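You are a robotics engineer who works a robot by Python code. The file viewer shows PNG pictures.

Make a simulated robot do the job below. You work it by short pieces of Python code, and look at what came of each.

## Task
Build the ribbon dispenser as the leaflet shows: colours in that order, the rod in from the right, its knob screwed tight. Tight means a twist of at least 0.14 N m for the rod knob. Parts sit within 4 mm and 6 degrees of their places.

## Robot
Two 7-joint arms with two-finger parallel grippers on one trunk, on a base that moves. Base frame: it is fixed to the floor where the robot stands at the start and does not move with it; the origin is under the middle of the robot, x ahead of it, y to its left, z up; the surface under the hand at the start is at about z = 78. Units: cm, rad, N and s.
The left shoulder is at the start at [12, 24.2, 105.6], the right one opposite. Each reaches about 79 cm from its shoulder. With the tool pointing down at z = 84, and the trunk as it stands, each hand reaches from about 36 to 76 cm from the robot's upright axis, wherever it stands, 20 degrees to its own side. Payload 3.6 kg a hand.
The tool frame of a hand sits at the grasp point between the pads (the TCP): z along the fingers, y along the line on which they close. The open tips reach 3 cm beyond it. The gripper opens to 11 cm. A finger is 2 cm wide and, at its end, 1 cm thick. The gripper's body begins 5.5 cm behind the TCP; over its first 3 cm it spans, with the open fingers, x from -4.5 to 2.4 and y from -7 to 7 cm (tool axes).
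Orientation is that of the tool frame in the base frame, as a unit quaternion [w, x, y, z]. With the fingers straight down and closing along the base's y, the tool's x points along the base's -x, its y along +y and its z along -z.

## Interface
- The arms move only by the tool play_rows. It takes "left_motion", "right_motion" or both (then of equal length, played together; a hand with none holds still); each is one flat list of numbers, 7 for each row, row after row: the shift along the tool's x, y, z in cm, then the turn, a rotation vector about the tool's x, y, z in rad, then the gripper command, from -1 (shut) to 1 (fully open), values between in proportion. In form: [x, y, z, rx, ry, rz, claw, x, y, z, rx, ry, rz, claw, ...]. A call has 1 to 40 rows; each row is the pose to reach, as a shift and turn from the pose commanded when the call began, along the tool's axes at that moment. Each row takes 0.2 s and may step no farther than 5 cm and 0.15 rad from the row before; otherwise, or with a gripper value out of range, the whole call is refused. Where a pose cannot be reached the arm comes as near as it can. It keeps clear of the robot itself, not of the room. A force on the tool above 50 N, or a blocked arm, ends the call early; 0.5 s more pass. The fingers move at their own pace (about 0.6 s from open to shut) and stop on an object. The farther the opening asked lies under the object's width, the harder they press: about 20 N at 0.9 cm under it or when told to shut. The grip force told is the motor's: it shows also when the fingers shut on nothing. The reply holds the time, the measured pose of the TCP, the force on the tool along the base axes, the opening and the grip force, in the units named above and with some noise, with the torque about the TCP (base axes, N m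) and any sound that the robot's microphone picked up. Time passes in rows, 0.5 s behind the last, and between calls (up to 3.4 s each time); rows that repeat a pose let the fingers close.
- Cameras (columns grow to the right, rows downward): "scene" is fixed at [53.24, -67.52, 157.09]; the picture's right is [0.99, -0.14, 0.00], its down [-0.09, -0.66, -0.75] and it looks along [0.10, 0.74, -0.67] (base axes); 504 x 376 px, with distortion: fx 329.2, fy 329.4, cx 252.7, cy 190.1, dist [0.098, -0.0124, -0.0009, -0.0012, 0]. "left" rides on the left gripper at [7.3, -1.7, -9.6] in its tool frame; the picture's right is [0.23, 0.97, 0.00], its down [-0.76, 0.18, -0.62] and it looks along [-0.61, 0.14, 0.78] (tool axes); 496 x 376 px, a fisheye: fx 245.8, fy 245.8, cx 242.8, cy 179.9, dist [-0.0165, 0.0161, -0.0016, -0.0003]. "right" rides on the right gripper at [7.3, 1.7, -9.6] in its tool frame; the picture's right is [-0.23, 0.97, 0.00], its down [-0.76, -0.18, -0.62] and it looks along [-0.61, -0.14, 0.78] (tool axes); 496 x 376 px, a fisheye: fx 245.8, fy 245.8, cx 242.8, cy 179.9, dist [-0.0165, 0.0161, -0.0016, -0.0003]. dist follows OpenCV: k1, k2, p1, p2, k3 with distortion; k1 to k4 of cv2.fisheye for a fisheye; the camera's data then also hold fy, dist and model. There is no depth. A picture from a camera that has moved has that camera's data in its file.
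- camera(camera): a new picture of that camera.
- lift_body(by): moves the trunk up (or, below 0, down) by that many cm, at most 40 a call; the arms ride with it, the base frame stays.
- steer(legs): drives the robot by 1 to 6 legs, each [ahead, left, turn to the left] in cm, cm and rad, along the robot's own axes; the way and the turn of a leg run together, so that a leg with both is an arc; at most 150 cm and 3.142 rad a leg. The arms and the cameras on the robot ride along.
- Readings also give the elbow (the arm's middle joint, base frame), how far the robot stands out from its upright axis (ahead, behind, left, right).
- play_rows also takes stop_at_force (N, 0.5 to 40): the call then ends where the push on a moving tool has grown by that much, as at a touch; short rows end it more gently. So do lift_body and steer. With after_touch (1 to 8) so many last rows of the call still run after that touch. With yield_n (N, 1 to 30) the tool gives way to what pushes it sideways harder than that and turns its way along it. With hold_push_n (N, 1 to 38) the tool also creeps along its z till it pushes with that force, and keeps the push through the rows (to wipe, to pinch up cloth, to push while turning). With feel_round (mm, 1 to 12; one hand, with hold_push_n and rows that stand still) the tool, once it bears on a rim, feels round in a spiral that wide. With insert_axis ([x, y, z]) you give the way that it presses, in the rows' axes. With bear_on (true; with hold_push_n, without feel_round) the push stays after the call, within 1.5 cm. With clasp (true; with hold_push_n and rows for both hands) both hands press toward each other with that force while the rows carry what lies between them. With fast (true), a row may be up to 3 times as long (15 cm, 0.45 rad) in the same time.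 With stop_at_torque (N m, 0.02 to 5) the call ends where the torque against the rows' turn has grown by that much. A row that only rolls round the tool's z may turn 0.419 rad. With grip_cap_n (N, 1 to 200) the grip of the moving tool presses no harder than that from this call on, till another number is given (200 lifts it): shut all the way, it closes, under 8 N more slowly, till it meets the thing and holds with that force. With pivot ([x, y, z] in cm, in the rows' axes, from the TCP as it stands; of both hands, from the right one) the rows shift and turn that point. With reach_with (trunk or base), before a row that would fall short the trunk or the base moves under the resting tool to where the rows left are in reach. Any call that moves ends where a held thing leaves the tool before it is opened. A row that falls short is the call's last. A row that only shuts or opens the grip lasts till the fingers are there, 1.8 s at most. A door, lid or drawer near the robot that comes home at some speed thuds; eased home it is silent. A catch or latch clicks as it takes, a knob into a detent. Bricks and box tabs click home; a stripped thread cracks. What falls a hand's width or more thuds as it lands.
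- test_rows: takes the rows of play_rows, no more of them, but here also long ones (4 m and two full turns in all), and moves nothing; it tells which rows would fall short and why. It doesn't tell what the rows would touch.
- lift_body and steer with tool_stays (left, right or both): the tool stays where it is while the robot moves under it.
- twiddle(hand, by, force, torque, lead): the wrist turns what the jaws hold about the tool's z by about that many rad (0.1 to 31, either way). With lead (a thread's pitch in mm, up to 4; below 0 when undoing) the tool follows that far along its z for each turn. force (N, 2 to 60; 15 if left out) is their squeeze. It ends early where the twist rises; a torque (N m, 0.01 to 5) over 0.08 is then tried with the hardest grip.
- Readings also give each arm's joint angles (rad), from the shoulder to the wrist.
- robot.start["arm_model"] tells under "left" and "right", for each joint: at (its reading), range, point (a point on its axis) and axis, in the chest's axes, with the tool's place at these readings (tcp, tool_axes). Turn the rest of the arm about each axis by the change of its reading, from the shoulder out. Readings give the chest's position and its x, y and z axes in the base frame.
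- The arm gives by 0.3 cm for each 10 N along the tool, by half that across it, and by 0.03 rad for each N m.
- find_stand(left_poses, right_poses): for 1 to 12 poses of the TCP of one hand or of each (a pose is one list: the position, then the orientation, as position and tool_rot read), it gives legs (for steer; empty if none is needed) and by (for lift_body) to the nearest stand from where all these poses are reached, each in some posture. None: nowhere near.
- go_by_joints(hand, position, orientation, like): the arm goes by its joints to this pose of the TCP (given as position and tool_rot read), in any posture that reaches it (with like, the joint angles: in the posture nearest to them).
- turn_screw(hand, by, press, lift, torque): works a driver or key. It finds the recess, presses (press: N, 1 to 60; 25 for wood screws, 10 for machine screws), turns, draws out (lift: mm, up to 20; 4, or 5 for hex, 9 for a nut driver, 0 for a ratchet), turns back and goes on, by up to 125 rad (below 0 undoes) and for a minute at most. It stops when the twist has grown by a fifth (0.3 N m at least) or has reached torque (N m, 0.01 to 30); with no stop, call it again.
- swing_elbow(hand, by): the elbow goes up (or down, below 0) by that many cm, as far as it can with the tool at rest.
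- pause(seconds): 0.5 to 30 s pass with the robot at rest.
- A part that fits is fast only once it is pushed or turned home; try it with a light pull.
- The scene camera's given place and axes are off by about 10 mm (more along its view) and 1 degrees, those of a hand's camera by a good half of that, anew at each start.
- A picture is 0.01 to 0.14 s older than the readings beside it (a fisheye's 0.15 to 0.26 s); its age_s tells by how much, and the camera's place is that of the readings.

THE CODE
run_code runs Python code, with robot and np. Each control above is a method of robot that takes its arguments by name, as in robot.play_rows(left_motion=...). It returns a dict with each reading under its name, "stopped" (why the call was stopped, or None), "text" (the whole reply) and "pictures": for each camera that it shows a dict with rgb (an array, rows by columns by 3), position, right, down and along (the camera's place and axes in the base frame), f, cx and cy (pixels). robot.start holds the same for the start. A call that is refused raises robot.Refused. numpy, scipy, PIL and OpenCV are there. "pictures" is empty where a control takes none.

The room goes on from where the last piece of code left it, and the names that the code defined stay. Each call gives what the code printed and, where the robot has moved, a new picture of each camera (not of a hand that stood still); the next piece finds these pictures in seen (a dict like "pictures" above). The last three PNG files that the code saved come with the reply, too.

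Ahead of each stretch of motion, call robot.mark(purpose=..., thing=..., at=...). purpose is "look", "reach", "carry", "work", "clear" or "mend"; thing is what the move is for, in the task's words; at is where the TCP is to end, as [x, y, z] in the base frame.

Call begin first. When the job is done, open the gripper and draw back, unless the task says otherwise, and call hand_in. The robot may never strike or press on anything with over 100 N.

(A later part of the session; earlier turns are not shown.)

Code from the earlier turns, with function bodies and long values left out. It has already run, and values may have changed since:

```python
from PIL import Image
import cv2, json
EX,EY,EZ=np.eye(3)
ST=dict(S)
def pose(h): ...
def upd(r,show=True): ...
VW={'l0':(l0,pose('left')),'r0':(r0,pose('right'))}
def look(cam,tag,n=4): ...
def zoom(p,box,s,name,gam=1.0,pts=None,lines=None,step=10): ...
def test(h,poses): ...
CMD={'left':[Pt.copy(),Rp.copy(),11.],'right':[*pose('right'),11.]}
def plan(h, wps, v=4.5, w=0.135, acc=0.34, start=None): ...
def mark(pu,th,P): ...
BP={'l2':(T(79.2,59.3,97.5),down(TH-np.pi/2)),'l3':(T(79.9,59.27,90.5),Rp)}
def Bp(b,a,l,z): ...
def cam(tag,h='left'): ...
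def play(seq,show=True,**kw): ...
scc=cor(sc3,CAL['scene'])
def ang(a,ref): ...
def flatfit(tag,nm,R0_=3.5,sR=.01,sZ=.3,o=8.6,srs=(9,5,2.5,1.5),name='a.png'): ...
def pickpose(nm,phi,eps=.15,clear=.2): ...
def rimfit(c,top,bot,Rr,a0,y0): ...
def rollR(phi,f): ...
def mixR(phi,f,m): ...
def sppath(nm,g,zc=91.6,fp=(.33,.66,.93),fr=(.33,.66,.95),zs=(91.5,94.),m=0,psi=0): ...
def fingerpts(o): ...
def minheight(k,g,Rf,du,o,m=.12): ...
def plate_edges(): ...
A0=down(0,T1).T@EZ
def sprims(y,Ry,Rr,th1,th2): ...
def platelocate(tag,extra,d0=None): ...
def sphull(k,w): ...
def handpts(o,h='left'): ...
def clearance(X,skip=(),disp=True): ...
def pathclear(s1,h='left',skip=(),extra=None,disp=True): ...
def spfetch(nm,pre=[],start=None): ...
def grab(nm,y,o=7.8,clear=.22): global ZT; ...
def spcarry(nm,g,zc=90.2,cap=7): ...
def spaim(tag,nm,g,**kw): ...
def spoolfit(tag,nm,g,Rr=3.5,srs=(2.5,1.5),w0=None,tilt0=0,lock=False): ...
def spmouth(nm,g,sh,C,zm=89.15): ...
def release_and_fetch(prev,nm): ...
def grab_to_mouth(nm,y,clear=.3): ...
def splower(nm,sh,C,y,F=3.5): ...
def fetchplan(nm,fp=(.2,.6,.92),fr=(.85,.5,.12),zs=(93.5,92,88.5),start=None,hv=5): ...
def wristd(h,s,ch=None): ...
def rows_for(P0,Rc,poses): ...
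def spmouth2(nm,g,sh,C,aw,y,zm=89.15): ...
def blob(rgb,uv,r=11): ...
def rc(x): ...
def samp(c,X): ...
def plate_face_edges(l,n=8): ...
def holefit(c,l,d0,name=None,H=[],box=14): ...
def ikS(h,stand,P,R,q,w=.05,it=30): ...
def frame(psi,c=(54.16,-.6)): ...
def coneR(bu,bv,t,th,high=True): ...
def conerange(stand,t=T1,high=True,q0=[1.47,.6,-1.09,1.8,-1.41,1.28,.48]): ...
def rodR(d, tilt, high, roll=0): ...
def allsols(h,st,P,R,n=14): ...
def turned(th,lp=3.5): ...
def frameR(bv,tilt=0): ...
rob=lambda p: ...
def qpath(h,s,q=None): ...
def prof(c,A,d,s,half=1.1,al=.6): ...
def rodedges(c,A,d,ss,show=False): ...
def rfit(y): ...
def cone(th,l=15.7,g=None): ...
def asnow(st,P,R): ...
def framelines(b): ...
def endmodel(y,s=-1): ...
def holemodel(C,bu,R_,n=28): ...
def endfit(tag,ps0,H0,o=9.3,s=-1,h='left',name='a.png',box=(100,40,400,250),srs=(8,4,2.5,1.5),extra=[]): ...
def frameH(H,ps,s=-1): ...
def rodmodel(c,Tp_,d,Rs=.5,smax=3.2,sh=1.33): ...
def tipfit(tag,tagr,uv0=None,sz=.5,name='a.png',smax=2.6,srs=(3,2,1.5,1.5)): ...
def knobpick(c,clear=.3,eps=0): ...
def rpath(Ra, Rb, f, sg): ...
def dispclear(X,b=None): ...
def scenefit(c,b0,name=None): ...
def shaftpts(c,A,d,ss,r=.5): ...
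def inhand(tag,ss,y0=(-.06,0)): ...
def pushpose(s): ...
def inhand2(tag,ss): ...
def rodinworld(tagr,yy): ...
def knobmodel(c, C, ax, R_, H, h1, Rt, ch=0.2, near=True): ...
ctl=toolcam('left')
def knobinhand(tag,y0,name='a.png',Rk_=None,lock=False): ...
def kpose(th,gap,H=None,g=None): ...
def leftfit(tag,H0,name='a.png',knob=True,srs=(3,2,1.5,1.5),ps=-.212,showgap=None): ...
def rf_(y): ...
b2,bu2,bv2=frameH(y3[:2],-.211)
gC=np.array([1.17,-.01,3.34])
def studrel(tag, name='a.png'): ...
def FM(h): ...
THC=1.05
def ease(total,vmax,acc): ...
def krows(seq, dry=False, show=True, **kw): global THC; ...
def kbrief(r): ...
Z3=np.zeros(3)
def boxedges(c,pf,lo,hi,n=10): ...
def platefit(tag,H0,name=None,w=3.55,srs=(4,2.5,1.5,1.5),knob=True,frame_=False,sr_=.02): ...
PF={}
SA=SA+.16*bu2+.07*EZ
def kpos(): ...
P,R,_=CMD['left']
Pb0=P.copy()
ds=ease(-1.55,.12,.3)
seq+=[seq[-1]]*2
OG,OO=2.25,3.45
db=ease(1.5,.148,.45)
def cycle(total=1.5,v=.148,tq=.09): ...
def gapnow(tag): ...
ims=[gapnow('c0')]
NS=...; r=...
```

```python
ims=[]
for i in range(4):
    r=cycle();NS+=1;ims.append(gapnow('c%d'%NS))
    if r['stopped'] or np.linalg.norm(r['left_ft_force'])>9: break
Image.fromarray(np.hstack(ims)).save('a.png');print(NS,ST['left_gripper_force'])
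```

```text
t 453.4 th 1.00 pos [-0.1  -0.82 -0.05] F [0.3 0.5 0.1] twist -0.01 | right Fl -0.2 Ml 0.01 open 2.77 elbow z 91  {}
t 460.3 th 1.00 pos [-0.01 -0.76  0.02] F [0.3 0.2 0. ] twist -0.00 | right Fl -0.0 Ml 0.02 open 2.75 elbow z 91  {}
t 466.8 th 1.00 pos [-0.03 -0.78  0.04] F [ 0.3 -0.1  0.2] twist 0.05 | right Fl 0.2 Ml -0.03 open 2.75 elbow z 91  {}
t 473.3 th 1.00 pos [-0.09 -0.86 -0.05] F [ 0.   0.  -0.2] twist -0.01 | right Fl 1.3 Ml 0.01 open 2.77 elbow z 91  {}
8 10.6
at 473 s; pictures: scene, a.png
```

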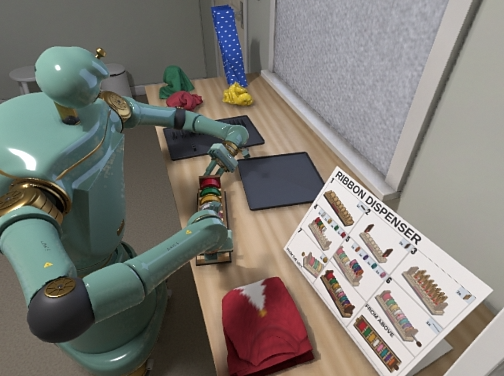

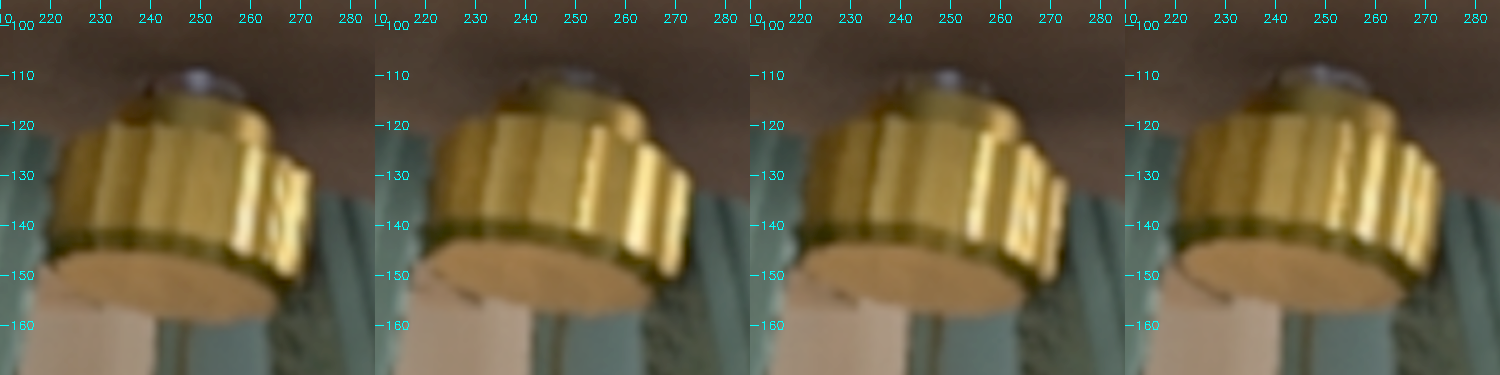

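```python
import inspect
mark('work','rod knob',CMD['left'][0])
for k in range(3):
    r=cycle();NS+=1
    if r['stopped']: break
print(NS,THC)
```

```text
t 479.8 th 1.00 pos [-0.05 -0.67 -0.13] F [-0.  -0.  -0.2] twist 0.02 | right Fl -0.2 Ml -0.05 open 2.77 elbow z 91  {}
t 486.3 th 1.00 pos [-0.03 -0.69 -0.13] F [-0.2 -0.  -0.1] twist -0.01 | right Fl -0.4 Ml 0.01 open 2.77 elbow z 91  {}
t 492.7 th 1.00 pos [ 0.08 -0.79 -0.08] F [ 0.3  0.3 -0. ] twist 0.00 | right Fl 0.1 Ml -0.00 open 2.75 elbow z 91  {}
11 1.0
at 493 s; pictures: scene
```

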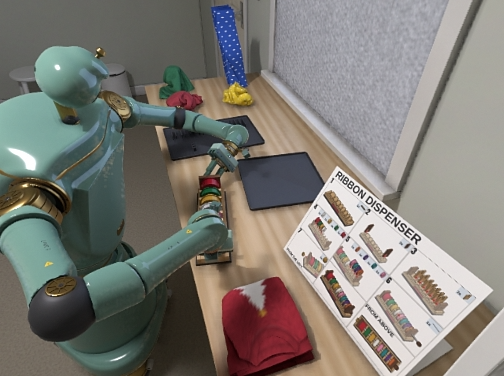

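```python
im=gapnow('k11')
print(type(im))
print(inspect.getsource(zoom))
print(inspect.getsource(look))
print([k for k in VW.keys()][-15:])
```

```text
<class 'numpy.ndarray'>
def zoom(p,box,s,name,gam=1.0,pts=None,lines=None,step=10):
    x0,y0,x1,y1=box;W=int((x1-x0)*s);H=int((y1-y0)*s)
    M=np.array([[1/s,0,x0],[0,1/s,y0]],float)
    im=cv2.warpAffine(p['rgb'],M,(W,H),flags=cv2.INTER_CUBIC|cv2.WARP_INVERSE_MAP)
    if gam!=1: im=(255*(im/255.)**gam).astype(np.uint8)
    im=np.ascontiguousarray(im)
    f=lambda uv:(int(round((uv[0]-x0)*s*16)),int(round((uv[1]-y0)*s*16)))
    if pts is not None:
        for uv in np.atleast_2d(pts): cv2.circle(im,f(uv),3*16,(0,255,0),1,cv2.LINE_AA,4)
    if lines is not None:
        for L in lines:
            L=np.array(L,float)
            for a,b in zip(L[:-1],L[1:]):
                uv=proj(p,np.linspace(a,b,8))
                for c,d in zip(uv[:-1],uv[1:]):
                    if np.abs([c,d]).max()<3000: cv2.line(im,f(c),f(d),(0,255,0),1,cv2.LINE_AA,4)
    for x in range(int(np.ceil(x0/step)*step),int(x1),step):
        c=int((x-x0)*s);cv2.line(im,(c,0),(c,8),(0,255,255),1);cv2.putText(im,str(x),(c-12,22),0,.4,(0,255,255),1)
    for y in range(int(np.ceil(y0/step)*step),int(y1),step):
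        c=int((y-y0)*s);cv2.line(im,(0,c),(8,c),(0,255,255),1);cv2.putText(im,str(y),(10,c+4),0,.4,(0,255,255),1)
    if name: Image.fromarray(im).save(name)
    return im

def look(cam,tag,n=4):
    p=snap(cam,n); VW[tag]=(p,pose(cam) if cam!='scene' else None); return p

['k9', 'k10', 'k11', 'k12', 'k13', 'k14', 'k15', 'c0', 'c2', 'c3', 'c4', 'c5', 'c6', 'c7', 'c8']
at 493 s; pictures: none, as the robot has not moved
```

```python
def gz(tag):
    c=dict(ctl);c['rgb']=VW[tag][0]['rgb'];return zoom(c,(210,95,285,170),5,None,.65,step=10)
look('left','c11',6);BP['c11']=tuple(CMD['left'][:2])
Image.fromarray(np.hstack([gz(t) for t in('c4','c8','c11')])).save('g.png')
Image.fromarray(cv2.resize(VW['c11'][0]['rgb'].astype(np.uint8),None,fx=2,fy=2,interpolation=cv2.INTER_CUBIC)).save('f.png')
```

```text
at 493 s; pictures: g.png, f.png
```

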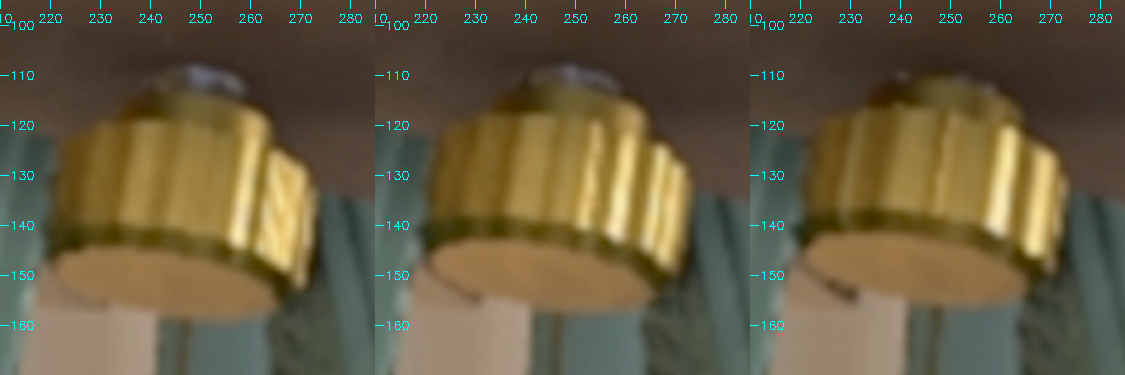

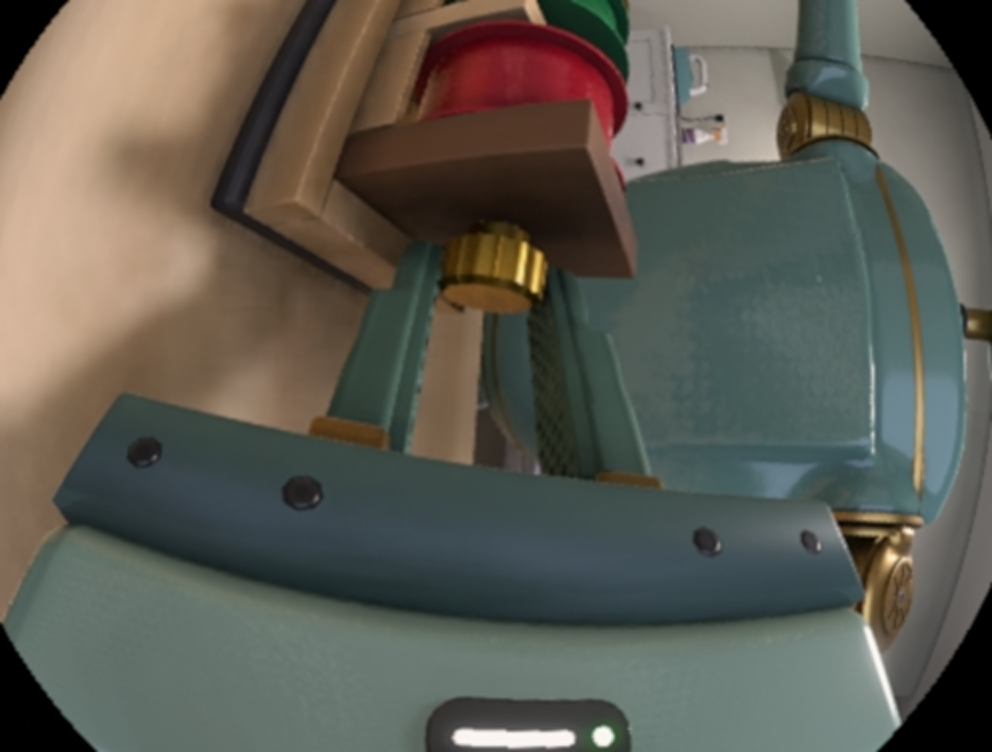

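```python
for k in range(3):
    r=cycle();NS+=1
    if r['stopped']: break
print(NS,THC)
look('left','c14',6);BP['c14']=tuple(CMD['left'][:2])
Image.fromarray(np.hstack([gz(t) for t in('c8','c11','c14')])).save('g.png')
```

```text
t 499.3 th 1.00 pos [-0.13 -0.59 -0.05] F [ 0.1 -0.1  0.3] twist 0.00 | right Fl 1.0 Ml 0.04 open 2.72 elbow z 91  {}
t 505.8 th 1.00 pos [ 0.02 -0.79  0.01] F [ 0.4  0.1 -0. ] twist -0.02 | right Fl -0.6 Ml -0.02 open 2.78 elbow z 91  {}
t 512.3 th 1.00 pos [-0.01 -0.83  0.04] F [ 0.5 -0.  -0.1] twist -0.02 | right Fl 0.0 Ml 0.01 open 2.75 elbow z 91  {}
14 1.0
at 512 s; pictures: scene, g.png
```

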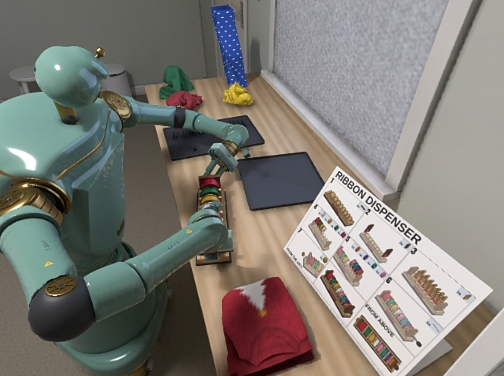

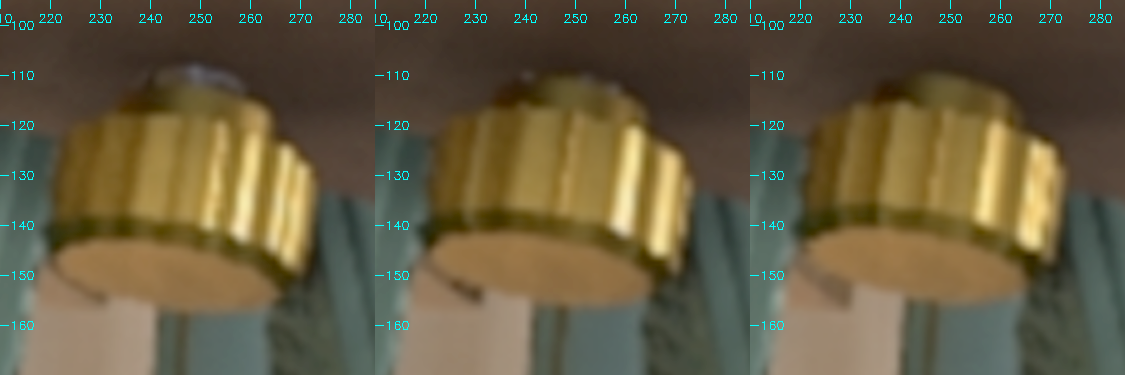

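```python
for k in range(3):
    r=cycle();NS+=1
    if r['stopped']: break
print(NS,THC)
look('left','c17',6);BP['c17']=tuple(CMD['left'][:2])
Image.fromarray(np.hstack([gz(t) for t in('c11','c14','c17')])).save('g.png')
```

```text
t 519.2 th 1.00 pos [-0.05 -0.88  0.17] F [0.3 0.1 0.3] twist -0.01 | right Fl -0.1 Ml -0.02 open 2.75 elbow z 92  {}
t 525.7 th 1.00 pos [-0.06 -0.71 -0.05] F [ 0.1  0.5 -0.2] twist -0.02 | right Fl -0.5 Ml 0.02 open 2.74 elbow z 92  {}
t 529.8 th -0.50 pos [ 0.03 -0.71 -0.01] F [ 1.2 -0.1  0.4] twist 0.03 | right Fl -0.5 Ml 0.02 open 3.49 elbow z 98 stopped in row 14 (left hand): the torque grew by the amount asked; the commanded pose is  {}
17 -0.4954401805152855
at 530 s; pictures: scene, left, g.png
```

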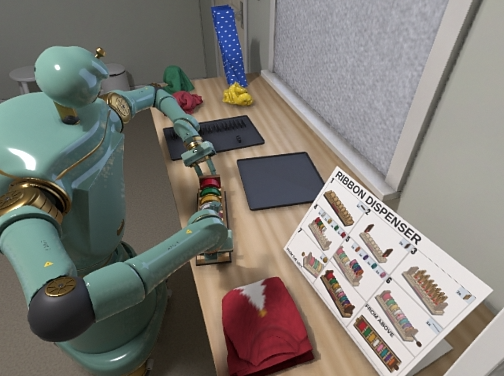

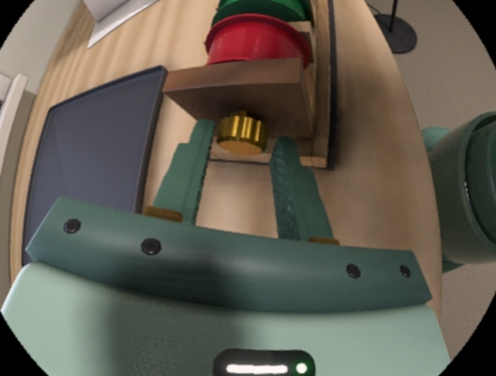

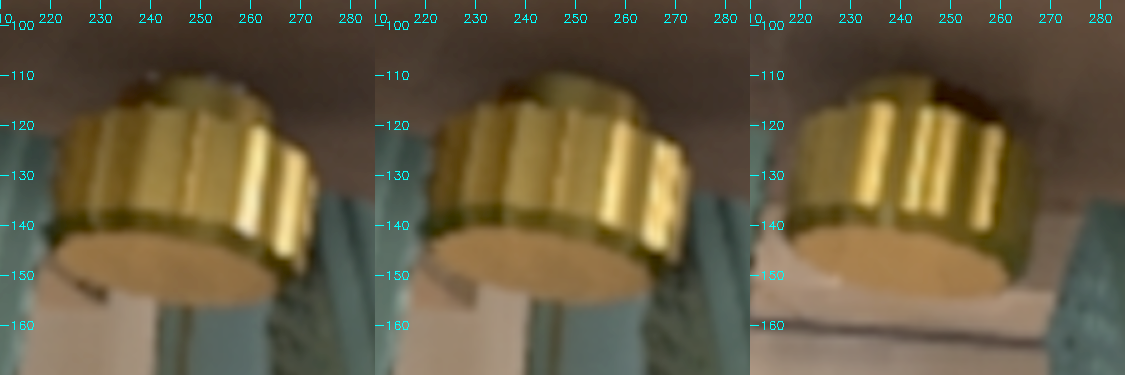

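```python
print(r['text'])
print(CMD['left'],pose('left'))
print(ease(-1.5,.148,.45))
```

```text
time_s: 529.8
left_position: [49.79, 28.18, 85.41]
left_tool_rot: [-0.123, -0.552, 0.699, -0.437]
left_ft_force: [1.2, -0.1, 0.4]
left_torque: [0.01, 0.01, -0.02]
left_opening: 3.49
left_gripper_force: 0.2
left_joint angles: [0.641, 1.326, -0.656, 2.478, -2.154, 0.737, -0.794]
left_elbow: [30.41, 68.19, 97.56]
right_position: [50.2, -7.41, 86.34]
right_tool_rot: [-0.164, 0.69, 0.686, 0.161]
right_ft_force: [-0.4, -0.5, -0.7]
right_torque: [-0.01, 0.02, 0.0]
right_opening: 2.68
right_gripper_force: 20.0
right_joint angles: [2.114, 0.923, -1.955, 1.951, -1.464, 1.208, -1.206]
right_elbow: [28.85, -34.52, 109.73]
left joints allow a turn about the tool's z of: [2.269, -4.887]
trunk travel left (down, up): [-17.3, 59.0]
robot x, y, heading: [4.59, 17.65, -0.167]
stands out: [56.0, 30.8, 61.1, 54.7]
chest position: [14.57, 15.91, 105.93]
chest axes: [[0.9459, -0.1563, -0.2844], [0.1631, 0.9866, 0.0], [0.2806, -0.0464, 0.9587]]
stopped in row 14 (left hand): the torque grew by the amount asked; the commanded pose is now the measured one
[array([49.72, 28.09, 85.5 ]), array([[-0.36, -0.88,  0.31],
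       [-0.66,  0.01, -0.75],
       [ 0.65, -0.48, -0.59]]), 2.25] (array([49.79, 28.18, 85.41]), array([[-0.36, -0.88,  0.31],
       [-0.66,  0.01, -0.75],
       [ 0.65, -0.48, -0.59]]))
[-0.06 -0.19 -0.33 -0.47 -0.61 -0.75 -0.89 -1.03 -1.17 -1.31 -1.44 -1.5 ]
at 530 s; pictures: none, as the robot has not moved
```

```python
CMD['left'][2]=OO
print(gC,A0,SA)
def gz2(tag,box=(180,80,320,200),s=4.5):
    c=dict(ctl);c['rgb']=VW[tag][0]['rgb']
    e1=np.array([0,1.,0]);e2=np.cross(A0,e1);a=np.linspace(0,2*np.pi,25)
    Ls=[[gC+A0*l+rr*(np.cos(t)*e1+np.sin(t)*e2) for t in a] for l,rr in((0,.8),(1.9,1.35))]
    return zoom(c,box,s,None,.65,lines=Ls)
Image.fromarray(np.hstack([gz2(t) for t in('c14','c17')])).save('g.png')
```

```text
[ 1.17 -0.01  3.34] [-0.67  0.   -0.74] [50.39 25.62 84.23]
at 530 s; pictures: g.png
```

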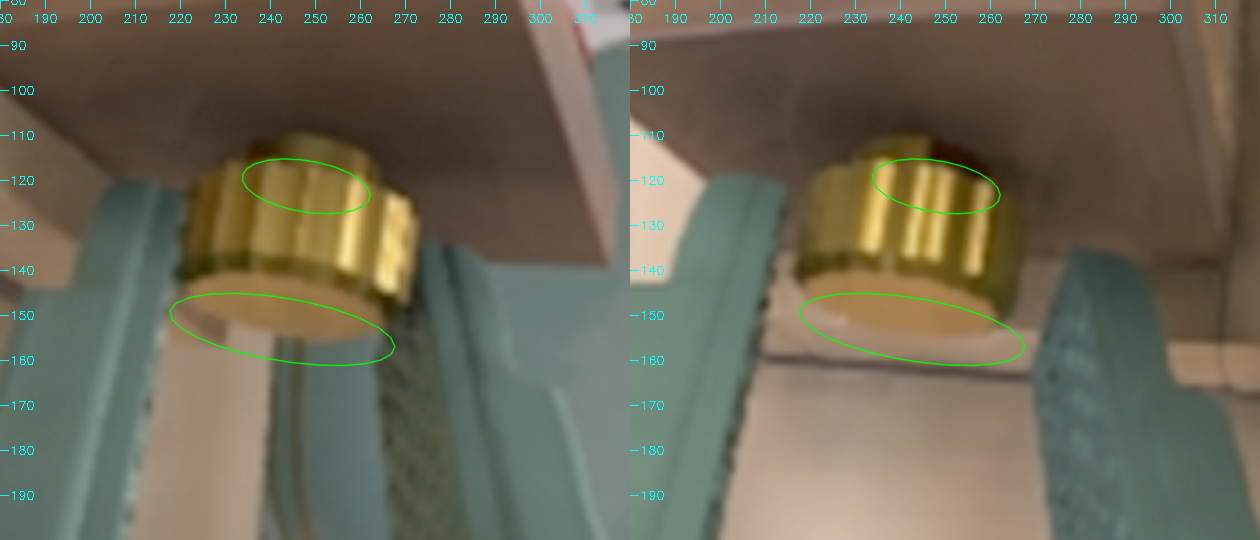

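```python
tot=0.75-THC
db=ease(tot,.148,.45);s=-.2*A0
seq=[(d,s*d/tot,OO) for d in db]+[(tot,s,OO),(tot,s,1.5),(tot,s,1.5)]
r=krows(seq,stop_at_force=8)
look('left','c17b',6);Image.fromarray(gz2('c17b')).save('g.png');print(r['left_gripper_force'])
```

```text
t 533.0 th 0.75 pos [-0.01 -0.98  0.15] F [ 0.1 -0.2 -0.1] twist 0.02 | right Fl 0.2 Ml -0.04 open 2.71 elbow z 93  {}
20.3
at 533 s; pictures: scene, left, g.png
```

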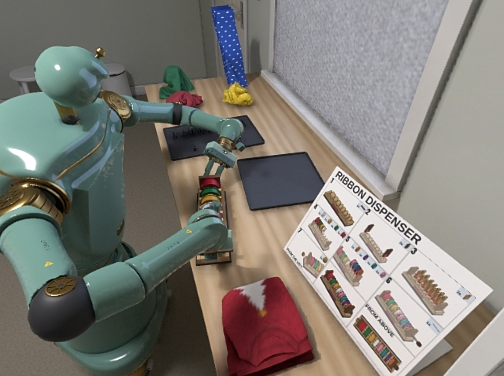

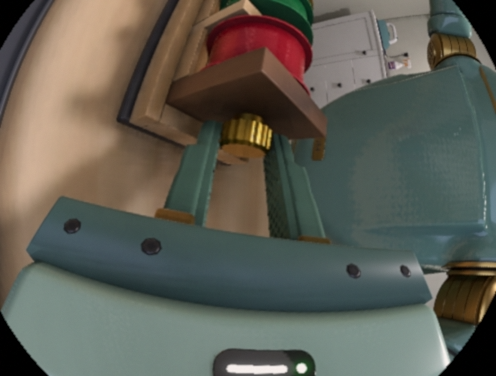

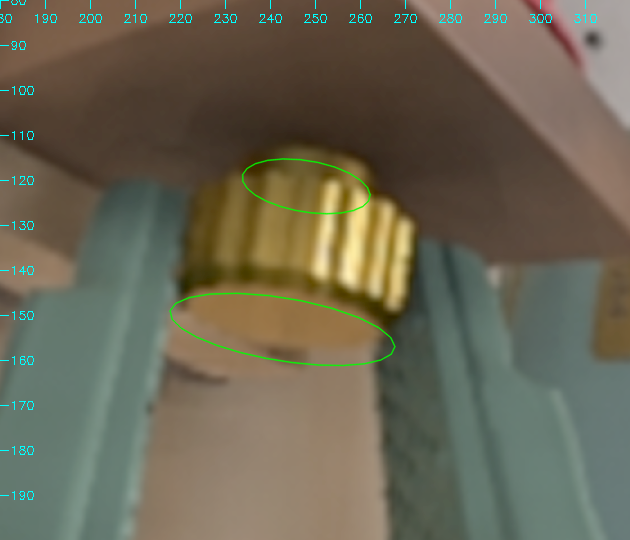

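```python
OF=1.5
df=ease(-1.2,.07,.5)
r=krows([(d,.016*d*A0,OF) for d in df],stop_at_torque=.16)
print(r['text'])
look('left','c18',6);Image.fromarray(gz2('c18')).save('g.png')
```

```text
t 534.0 th 0.65 pos [-0.02 -1.03 -0.04] F [-0.6  0.7 -0.3] twist -0.15 | right Fl -0.2 Ml 0.12 open 2.71 elbow z 93 stopped in row 3 (left hand): the torque grew by the amount asked; the commanded pose is n {}
time_s: 534.0
left_position: [51.22, 27.84, 85.29]
left_tool_rot: [0.479, 0.701, -0.524, 0.062]
left_ft_force: [-0.6, 0.7, -0.3]
left_torque: [-0.07, -0.14, -0.02]
left_opening: 2.71
left_gripper_force: 19.7
left_joint angles: [1.016, 0.993, -0.805, 1.881, -1.504, 1.627, -0.955]
left_elbow: [38.35, 61.63, 92.92]
right_position: [50.21, -7.39, 86.36]
right_tool_rot: [-0.164, 0.69, 0.687, 0.158]
right_ft_force: [0.2, -0.2, -0.4]
right_torque: [-0.03, 0.12, -0.11]
right_opening: 2.68
right_gripper_force: 20.2
right_joint angles: [2.114, 0.92, -1.955, 1.948, -1.463, 1.215, -1.213]
right_elbow: [28.84, -34.39, 109.48]
left joints allow a turn about the tool's z of: [1.92, -4.014]
trunk travel left (down, up): [-17.3, 59.0]
robot x, y, heading: [4.59, 17.65, -0.167]
stands out: [56.1, 30.8, 56.9, 54.6]
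chest position: [14.59, 15.91, 105.93]
chest axes: [[0.9458, -0.1563, -0.2846], [0.1631, 0.9866, -0.0001], [0.2808, -0.0464, 0.9586]]
stopped in row 3 (left hand): the torque grew by the amount asked; the commanded pose is now the measured one
at 534 s; pictures: scene, left, g.png
```

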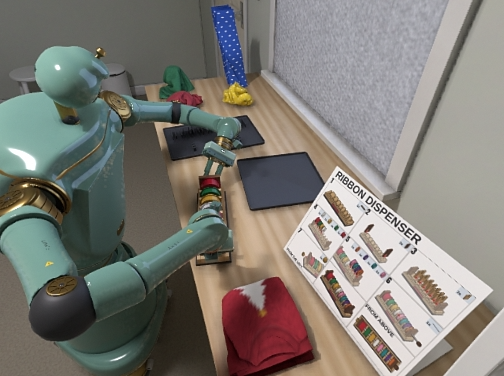

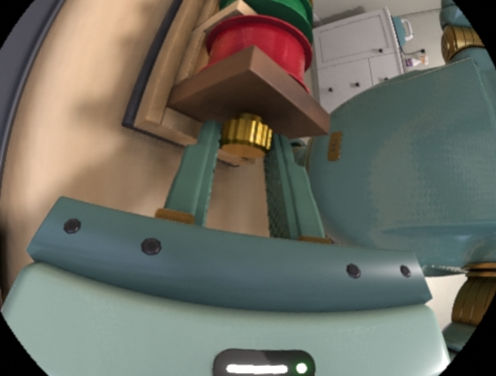

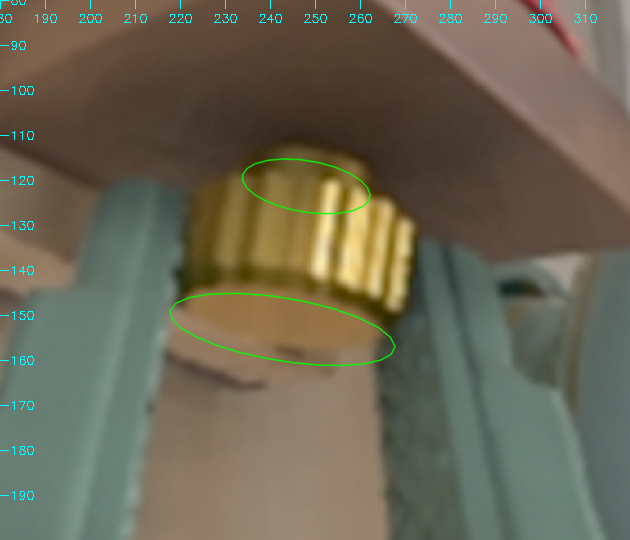

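```python
r=krows([(d,.016*d*A0,OF) for d in(-.015,-.035,-.055,-.075,-.09)],stop_at_torque=.1)
print(r['left_torque'],r['right_torque'],r['left_ft_force'],r['right_ft_force'],[l for l in r['text'].split('\n') if 'sound' in l or 'heard' in l or 'click' in l or 'crack' in l])
look('left','c19',6);Image.fromarray(np.hstack([gz2('c18'),gz2('c19')])).save('g.png')
```

```text
t 535.1 th 0.63 pos [ 0.15 -0.96  0.06] F [-0.3  0.1  0.7] twist -0.16 | right Fl 0.1 Ml 0.13 open 2.71 elbow z 93 stopped in row 4 (left hand): the torque grew by the amount asked; the commanded pose is n {}
[-0.02, -0.15, 0.0] [-0.02, 0.13, 0.01] [-0.3, 0.1, 0.7] [0.4, 0.1, -0.6] []
at 535 s; pictures: scene, g.png
```

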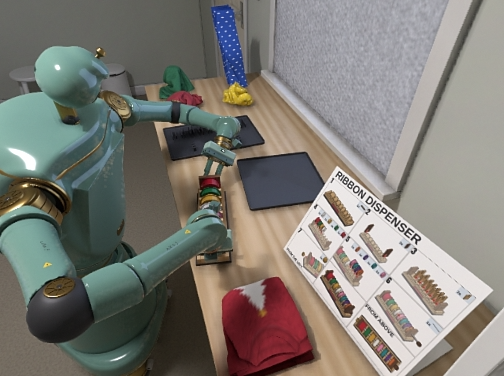

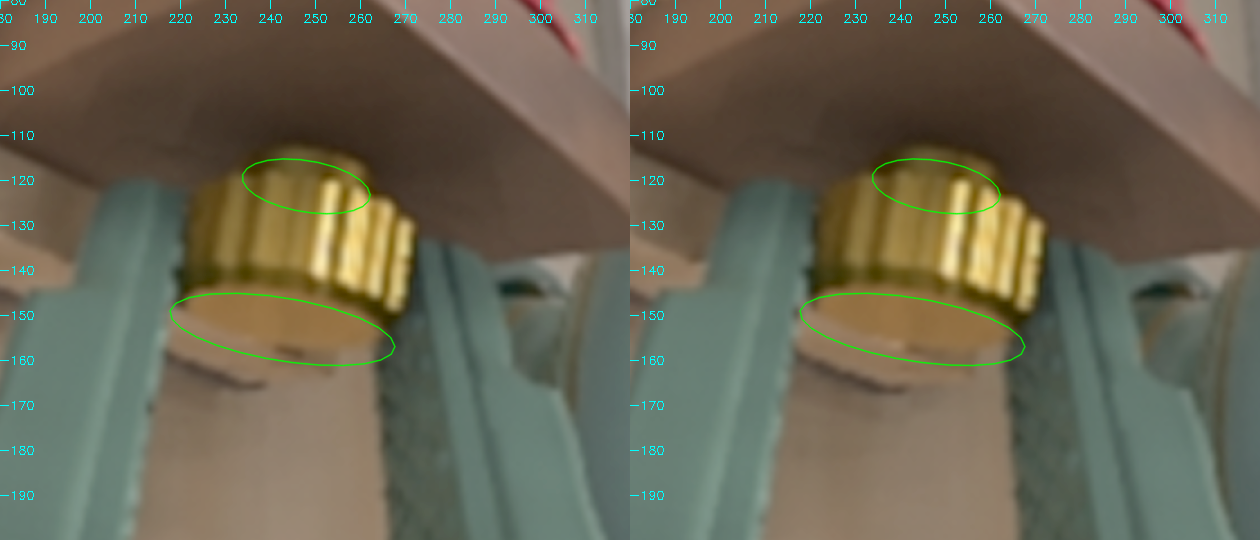

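```python
r=krows([(d,Z3,OF) for d in(-.015,-.03,-.045,-.05)],stop_at_torque=.22)
print(r['left_torque'],r['right_torque'],r['left_ft_force'],r['right_ft_force'],[l for l in r['text'].split('\n') if 'sound' in l or 'heard' in l or 'click' in l or 'crack' in l])
look('left','c20',6);Image.fromarray(np.hstack([gz2('c19'),gz2('c20')])).save('g.png')
```

```text
t 536.6 th 0.59 pos [ 0.1  -0.86 -0.03] F [-0.   0.7 -1. ] twist 0.03 | right Fl 0.3 Ml -0.02 open 2.71 elbow z 93 stopped in row 4 (left hand): the torque grew by the amount asked; the commanded pose is n {}
[-0.03, 0.02, -0.01] [-0.08, -0.02, 0.01] [0.0, 0.7, -1.0] [0.0, 0.3, -1.5] []
at 537 s; pictures: scene, g.png
```

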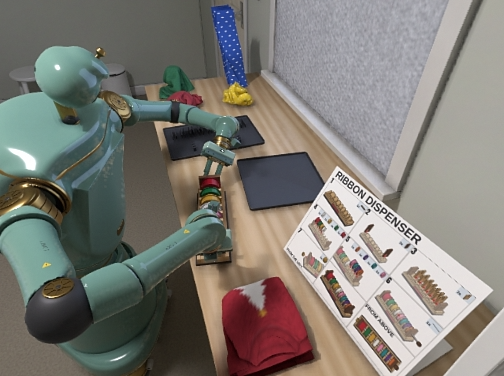

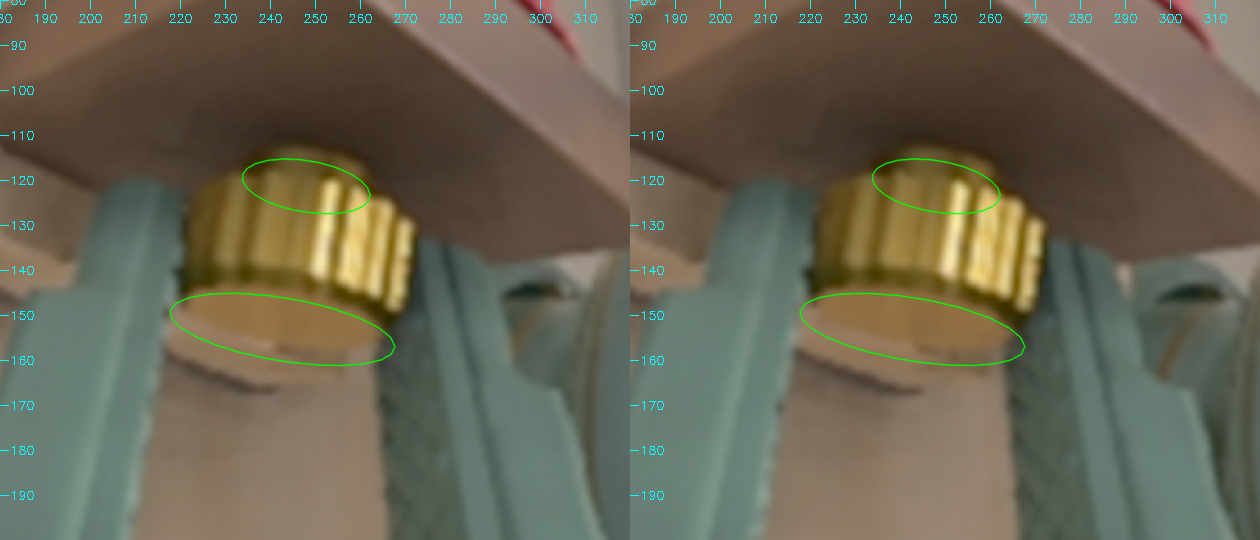

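```python
r=krows([(d,Z3,OF) for d in(-.015,-.03)],stop_at_torque=.35)
print(r['left_torque'],r['right_torque'],r['left_ft_force'],r['right_ft_force'],r['left_tool_rot'],r['right_tool_rot'])
rr=[robot.camera(camera='right') for k in range(6)]
print([k for k in rr[0].keys()])
```

```text
t 537.2 th 0.56 pos [ 0.1  -0.85 -0.03] F [-0.6  0.6  0.3] twist 0.23 | right Fl 0.0 Ml -0.22 open 2.71 elbow z 93  {}
[0.03, 0.24, -0.01] [-0.05, -0.22, -0.05] [-0.6, 0.6, 0.3] [0.8, 0.0, -1.1] [0.459, 0.698, -0.542, 0.089] [-0.152, 0.686, 0.69, 0.172]
['stopped', 'text', 'taken', 'pictures']
at 537 s; pictures: scene
```

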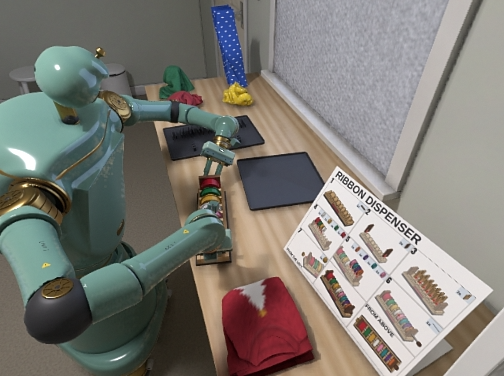

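```python
r=robot.pause(seconds=.5);upd(r,False);kbrief(r);print(r['left_torque'],r['right_torque'])
look('left','c21',6);look('right','r21',6);look('scene','s21',6)
Image.fromarray(np.hstack([gz2('c20'),gz2('c21')])).save('g.png')
Image.fromarray(cv2.resize(VW['r21'][0]['rgb'].astype(np.uint8),None,fx=2,fy=2,interpolation=cv2.INTER_CUBIC)).save('f.png')
```

```text
t 537.7 th 0.56 pos [ 0.12 -0.86 -0.04] F [-0.7  0.1  0.3] twist 0.26 | right Fl 0.4 Ml -0.25 open 2.71 elbow z 93  {}
[0.02, 0.27, 0.02] [-0.06, -0.25, -0.05]
at 538 s; pictures: scene, g.png, f.png
```

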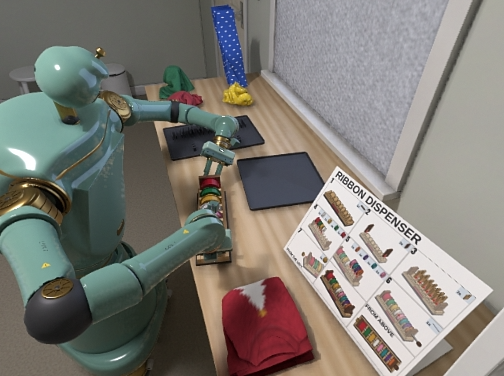

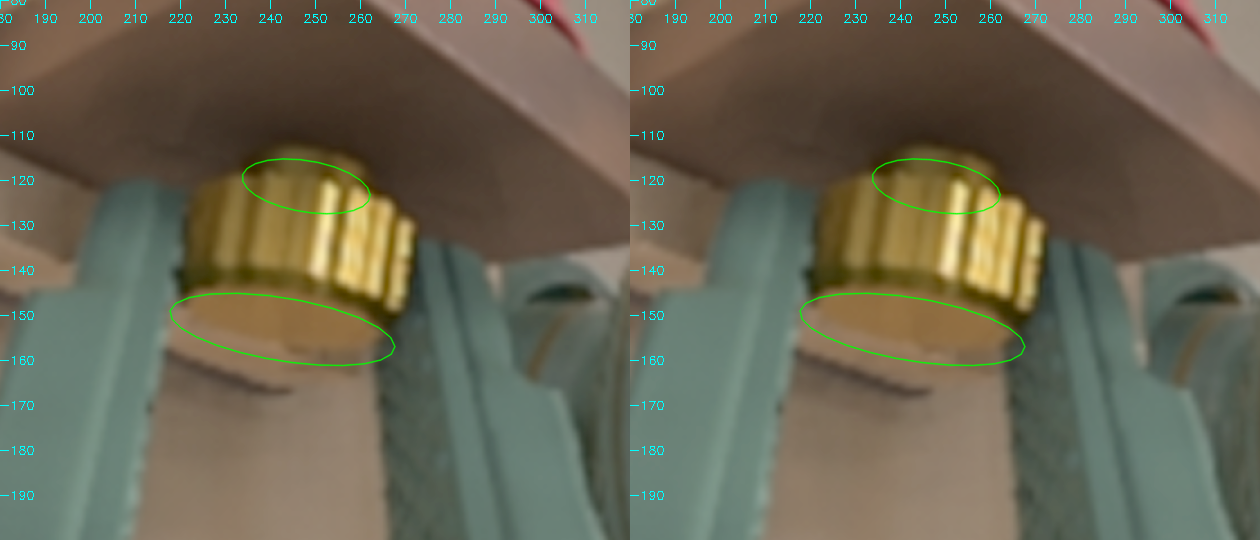

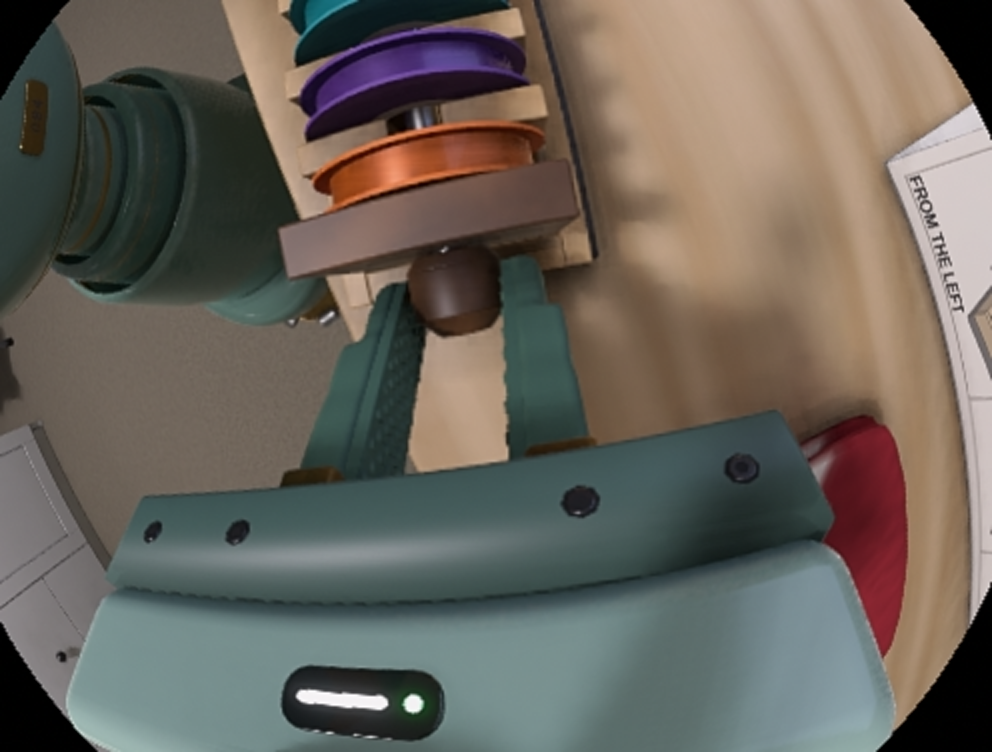

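```python
PL,RL,_=CMD['left'];PR,RR,_=CMD['right']
sl_=[(PL,RL,3.6),(PL,RL,3.6)]+plan('left',[(PL+3.5*bv2+.8*EZ,RL,3.9,3),(PL+7*bv2+11*EZ,RL,8)],v=3.5,start=[PL,RL,3.6])
sr_=[(PR,RR,4.0),(PR,RR,4.0)]+plan('right',[(PR-2*bv2+2.5*EZ,RR,4.4,2),(PR-6*bv2+13*EZ,RR,8)],v=3.5,start=[PR,RR,4.0])
for h,s in(('left',sl_),('right',sr_)):
    print(h,len(s),[np.round(dispclear(P+handpts(o,h)@R.T)[0],2) for P,R,o in s])
    test(h,s[2:])
```

```text
left 8 [np.float64(0.52), np.float64(0.52), np.float64(1.66), np.float64(3.66), np.float64(5.27), np.float64(6.75), np.float64(8.29), np.float64(9.15)]
every row is in reach
right 9 [np.float64(0.77), np.float64(0.77), np.float64(1.37), np.float64(2.5), np.float64(4.0), np.float64(6.32), np.float64(8.95), np.float64(10.81), np.float64(11.76)]
every row is in reach
at 538 s; pictures: scene
```

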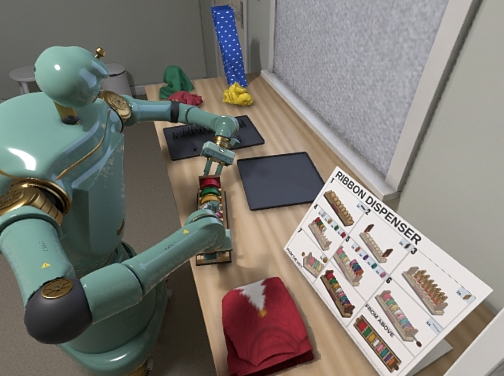

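```python
mark('clear','ribbon dispenser',sl_[-1][0])
r=play({'left':sl_,'right':sr_},stop_at_force=10)
look('left','fl',6);look('right','fr',6);look('scene','fs',8)
for t in('fl','fr'):
    Image.fromarray(cv2.resize(VW[t][0]['rgb'].astype(np.uint8),None,fx=2.2,fy=2.2,interpolation=cv2.INTER_CUBIC)).save(t+'.png')
s=dict(scc);s['rgb']=VW['fs'][0]['rgb'];zoom(s,(165,155,265,275),8,'fs.png',.8)
```

```text
t 545.2 stopped: 
   left T [57.26 24.02 96.49] F [0.04 1.22 0.7 ] M [ 0.01 -0.02  0.03] open 8.02 0.1 q [ 1.16  1.2  -0.65  1.93 -1.38  1.84 -1.01]
   right T [ 46.12 -22.86  99.66] F [-0.27  0.16 -0.2 ] M [0.03 0.03 0.  ] open 7.95 0.1 q [ 2.4   1.04 -1.9   1.85 -1.38  1.61 -1.47]
at 545 s; pictures: scene, right, left, fl.png, fr.png, fs.png
```

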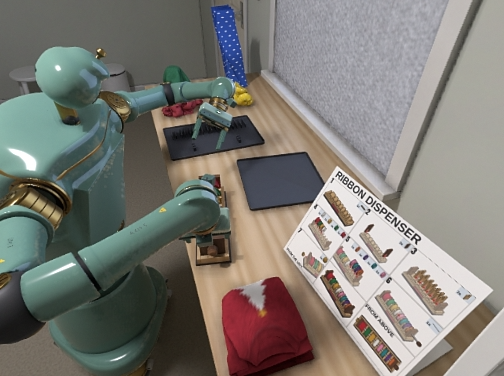

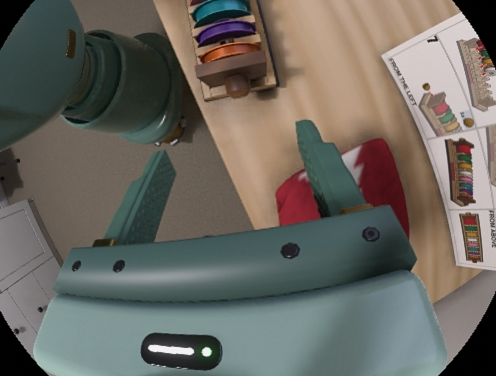

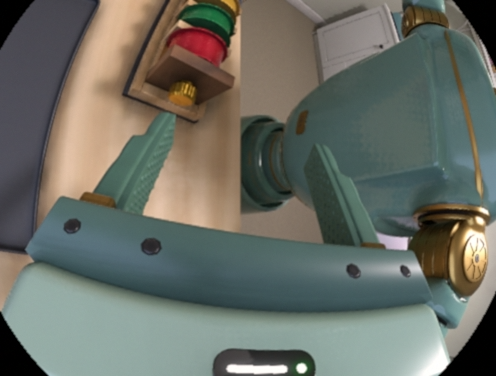

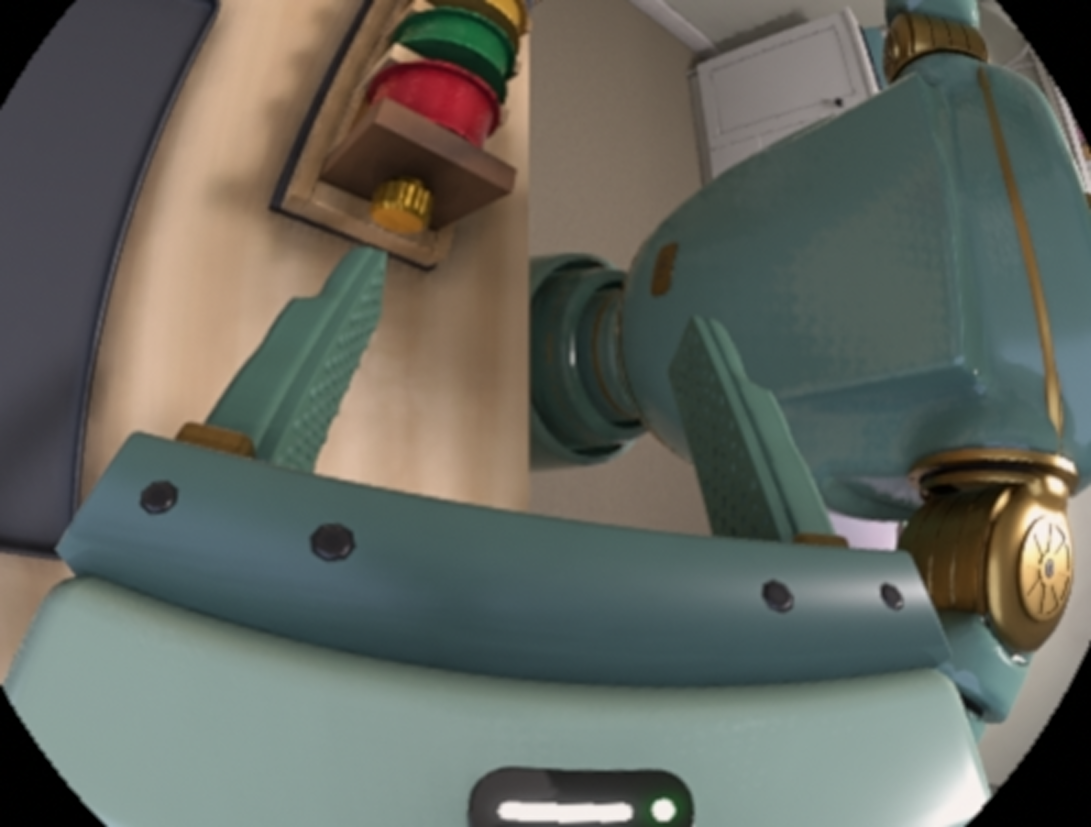

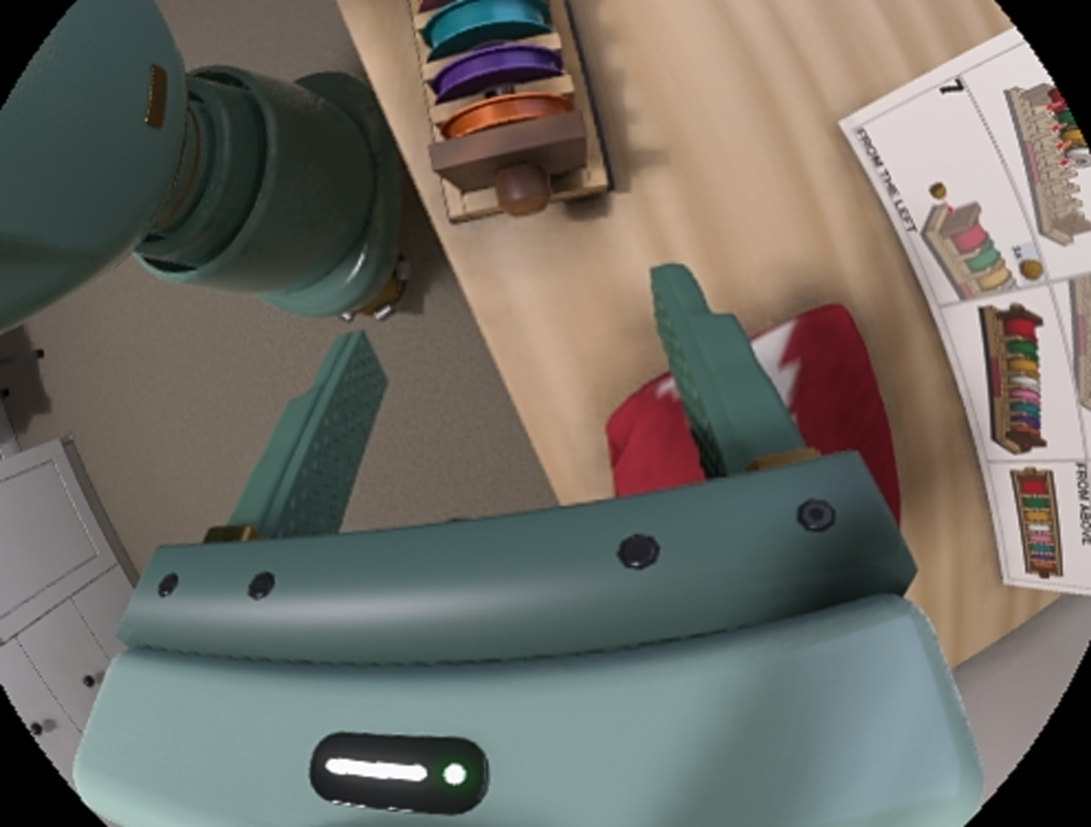

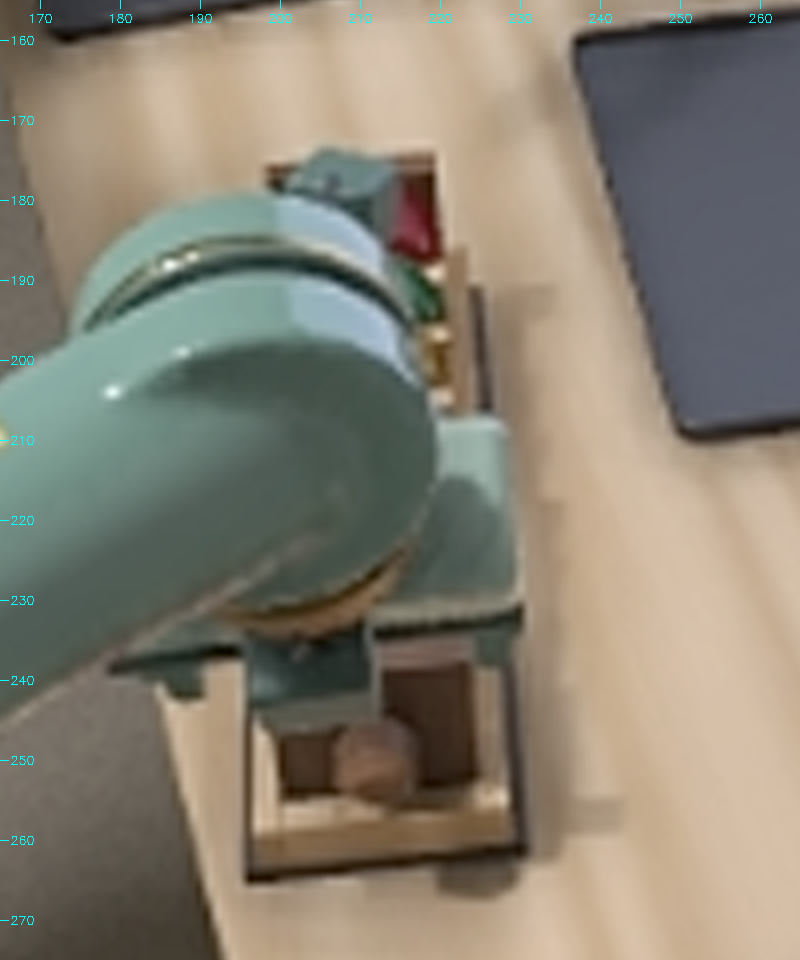

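```python
BP['fl']=tuple(CMD['left'][:2]);BP['fr']=tuple(CMD['right'][:2])
def boxl(a0,a1,l0,l1,z0,z1):
    c=lambda a,l,z:Bp(b2,a,l,z)
    return [[c(a0,l0,z),c(a1,l0,z),c(a1,l1,z),c(a0,l1,z),c(a0,l0,z)] for z in(z0,z1)]+[[c(a,l,z0),c(a,l,z1)] for a in(a0,a1) for l in(l0,l1)]
Ls=boxl(-3.55,3.55,13.03,14.4,81,87.45)+boxl(-3.55,3.55,-14.4,-13.03,81,87.45)+boxl(-4.6,4.6,-15.65,15.65,78.4,81)[1:2]
a=zoom(cam('fl','left'),(115,0,255,130),5,None,.7,lines=Ls,step=20);b=zoom(cam('fr','right'),(165,0,305,130),5,None,.7,lines=Ls,step=20)
Image.fromarray(np.hstack([a,b])).save('a.png')
a=zoom(cam('fl','left'),(115,0,255,130),5,None,.7,step=20);b=zoom(cam('fr','right'),(165,0,305,130),5,None,.7,step=20)
Image.fromarray(np.hstack([a,b])).save('b.png')
s0=dict(scc);s0['rgb']=robot.start['pictures']['scene']['rgb'];s1=dict(scc);s1['rgb']=VW['s21'][0]['rgb']
Image.fromarray(np.hstack([zoom(p,(140,50,350,376),3,None,.8,step=40) for p in(s0,s1)])).save('c.png')
```

```text
at 545 s; pictures: a.png, b.png, c.png
```

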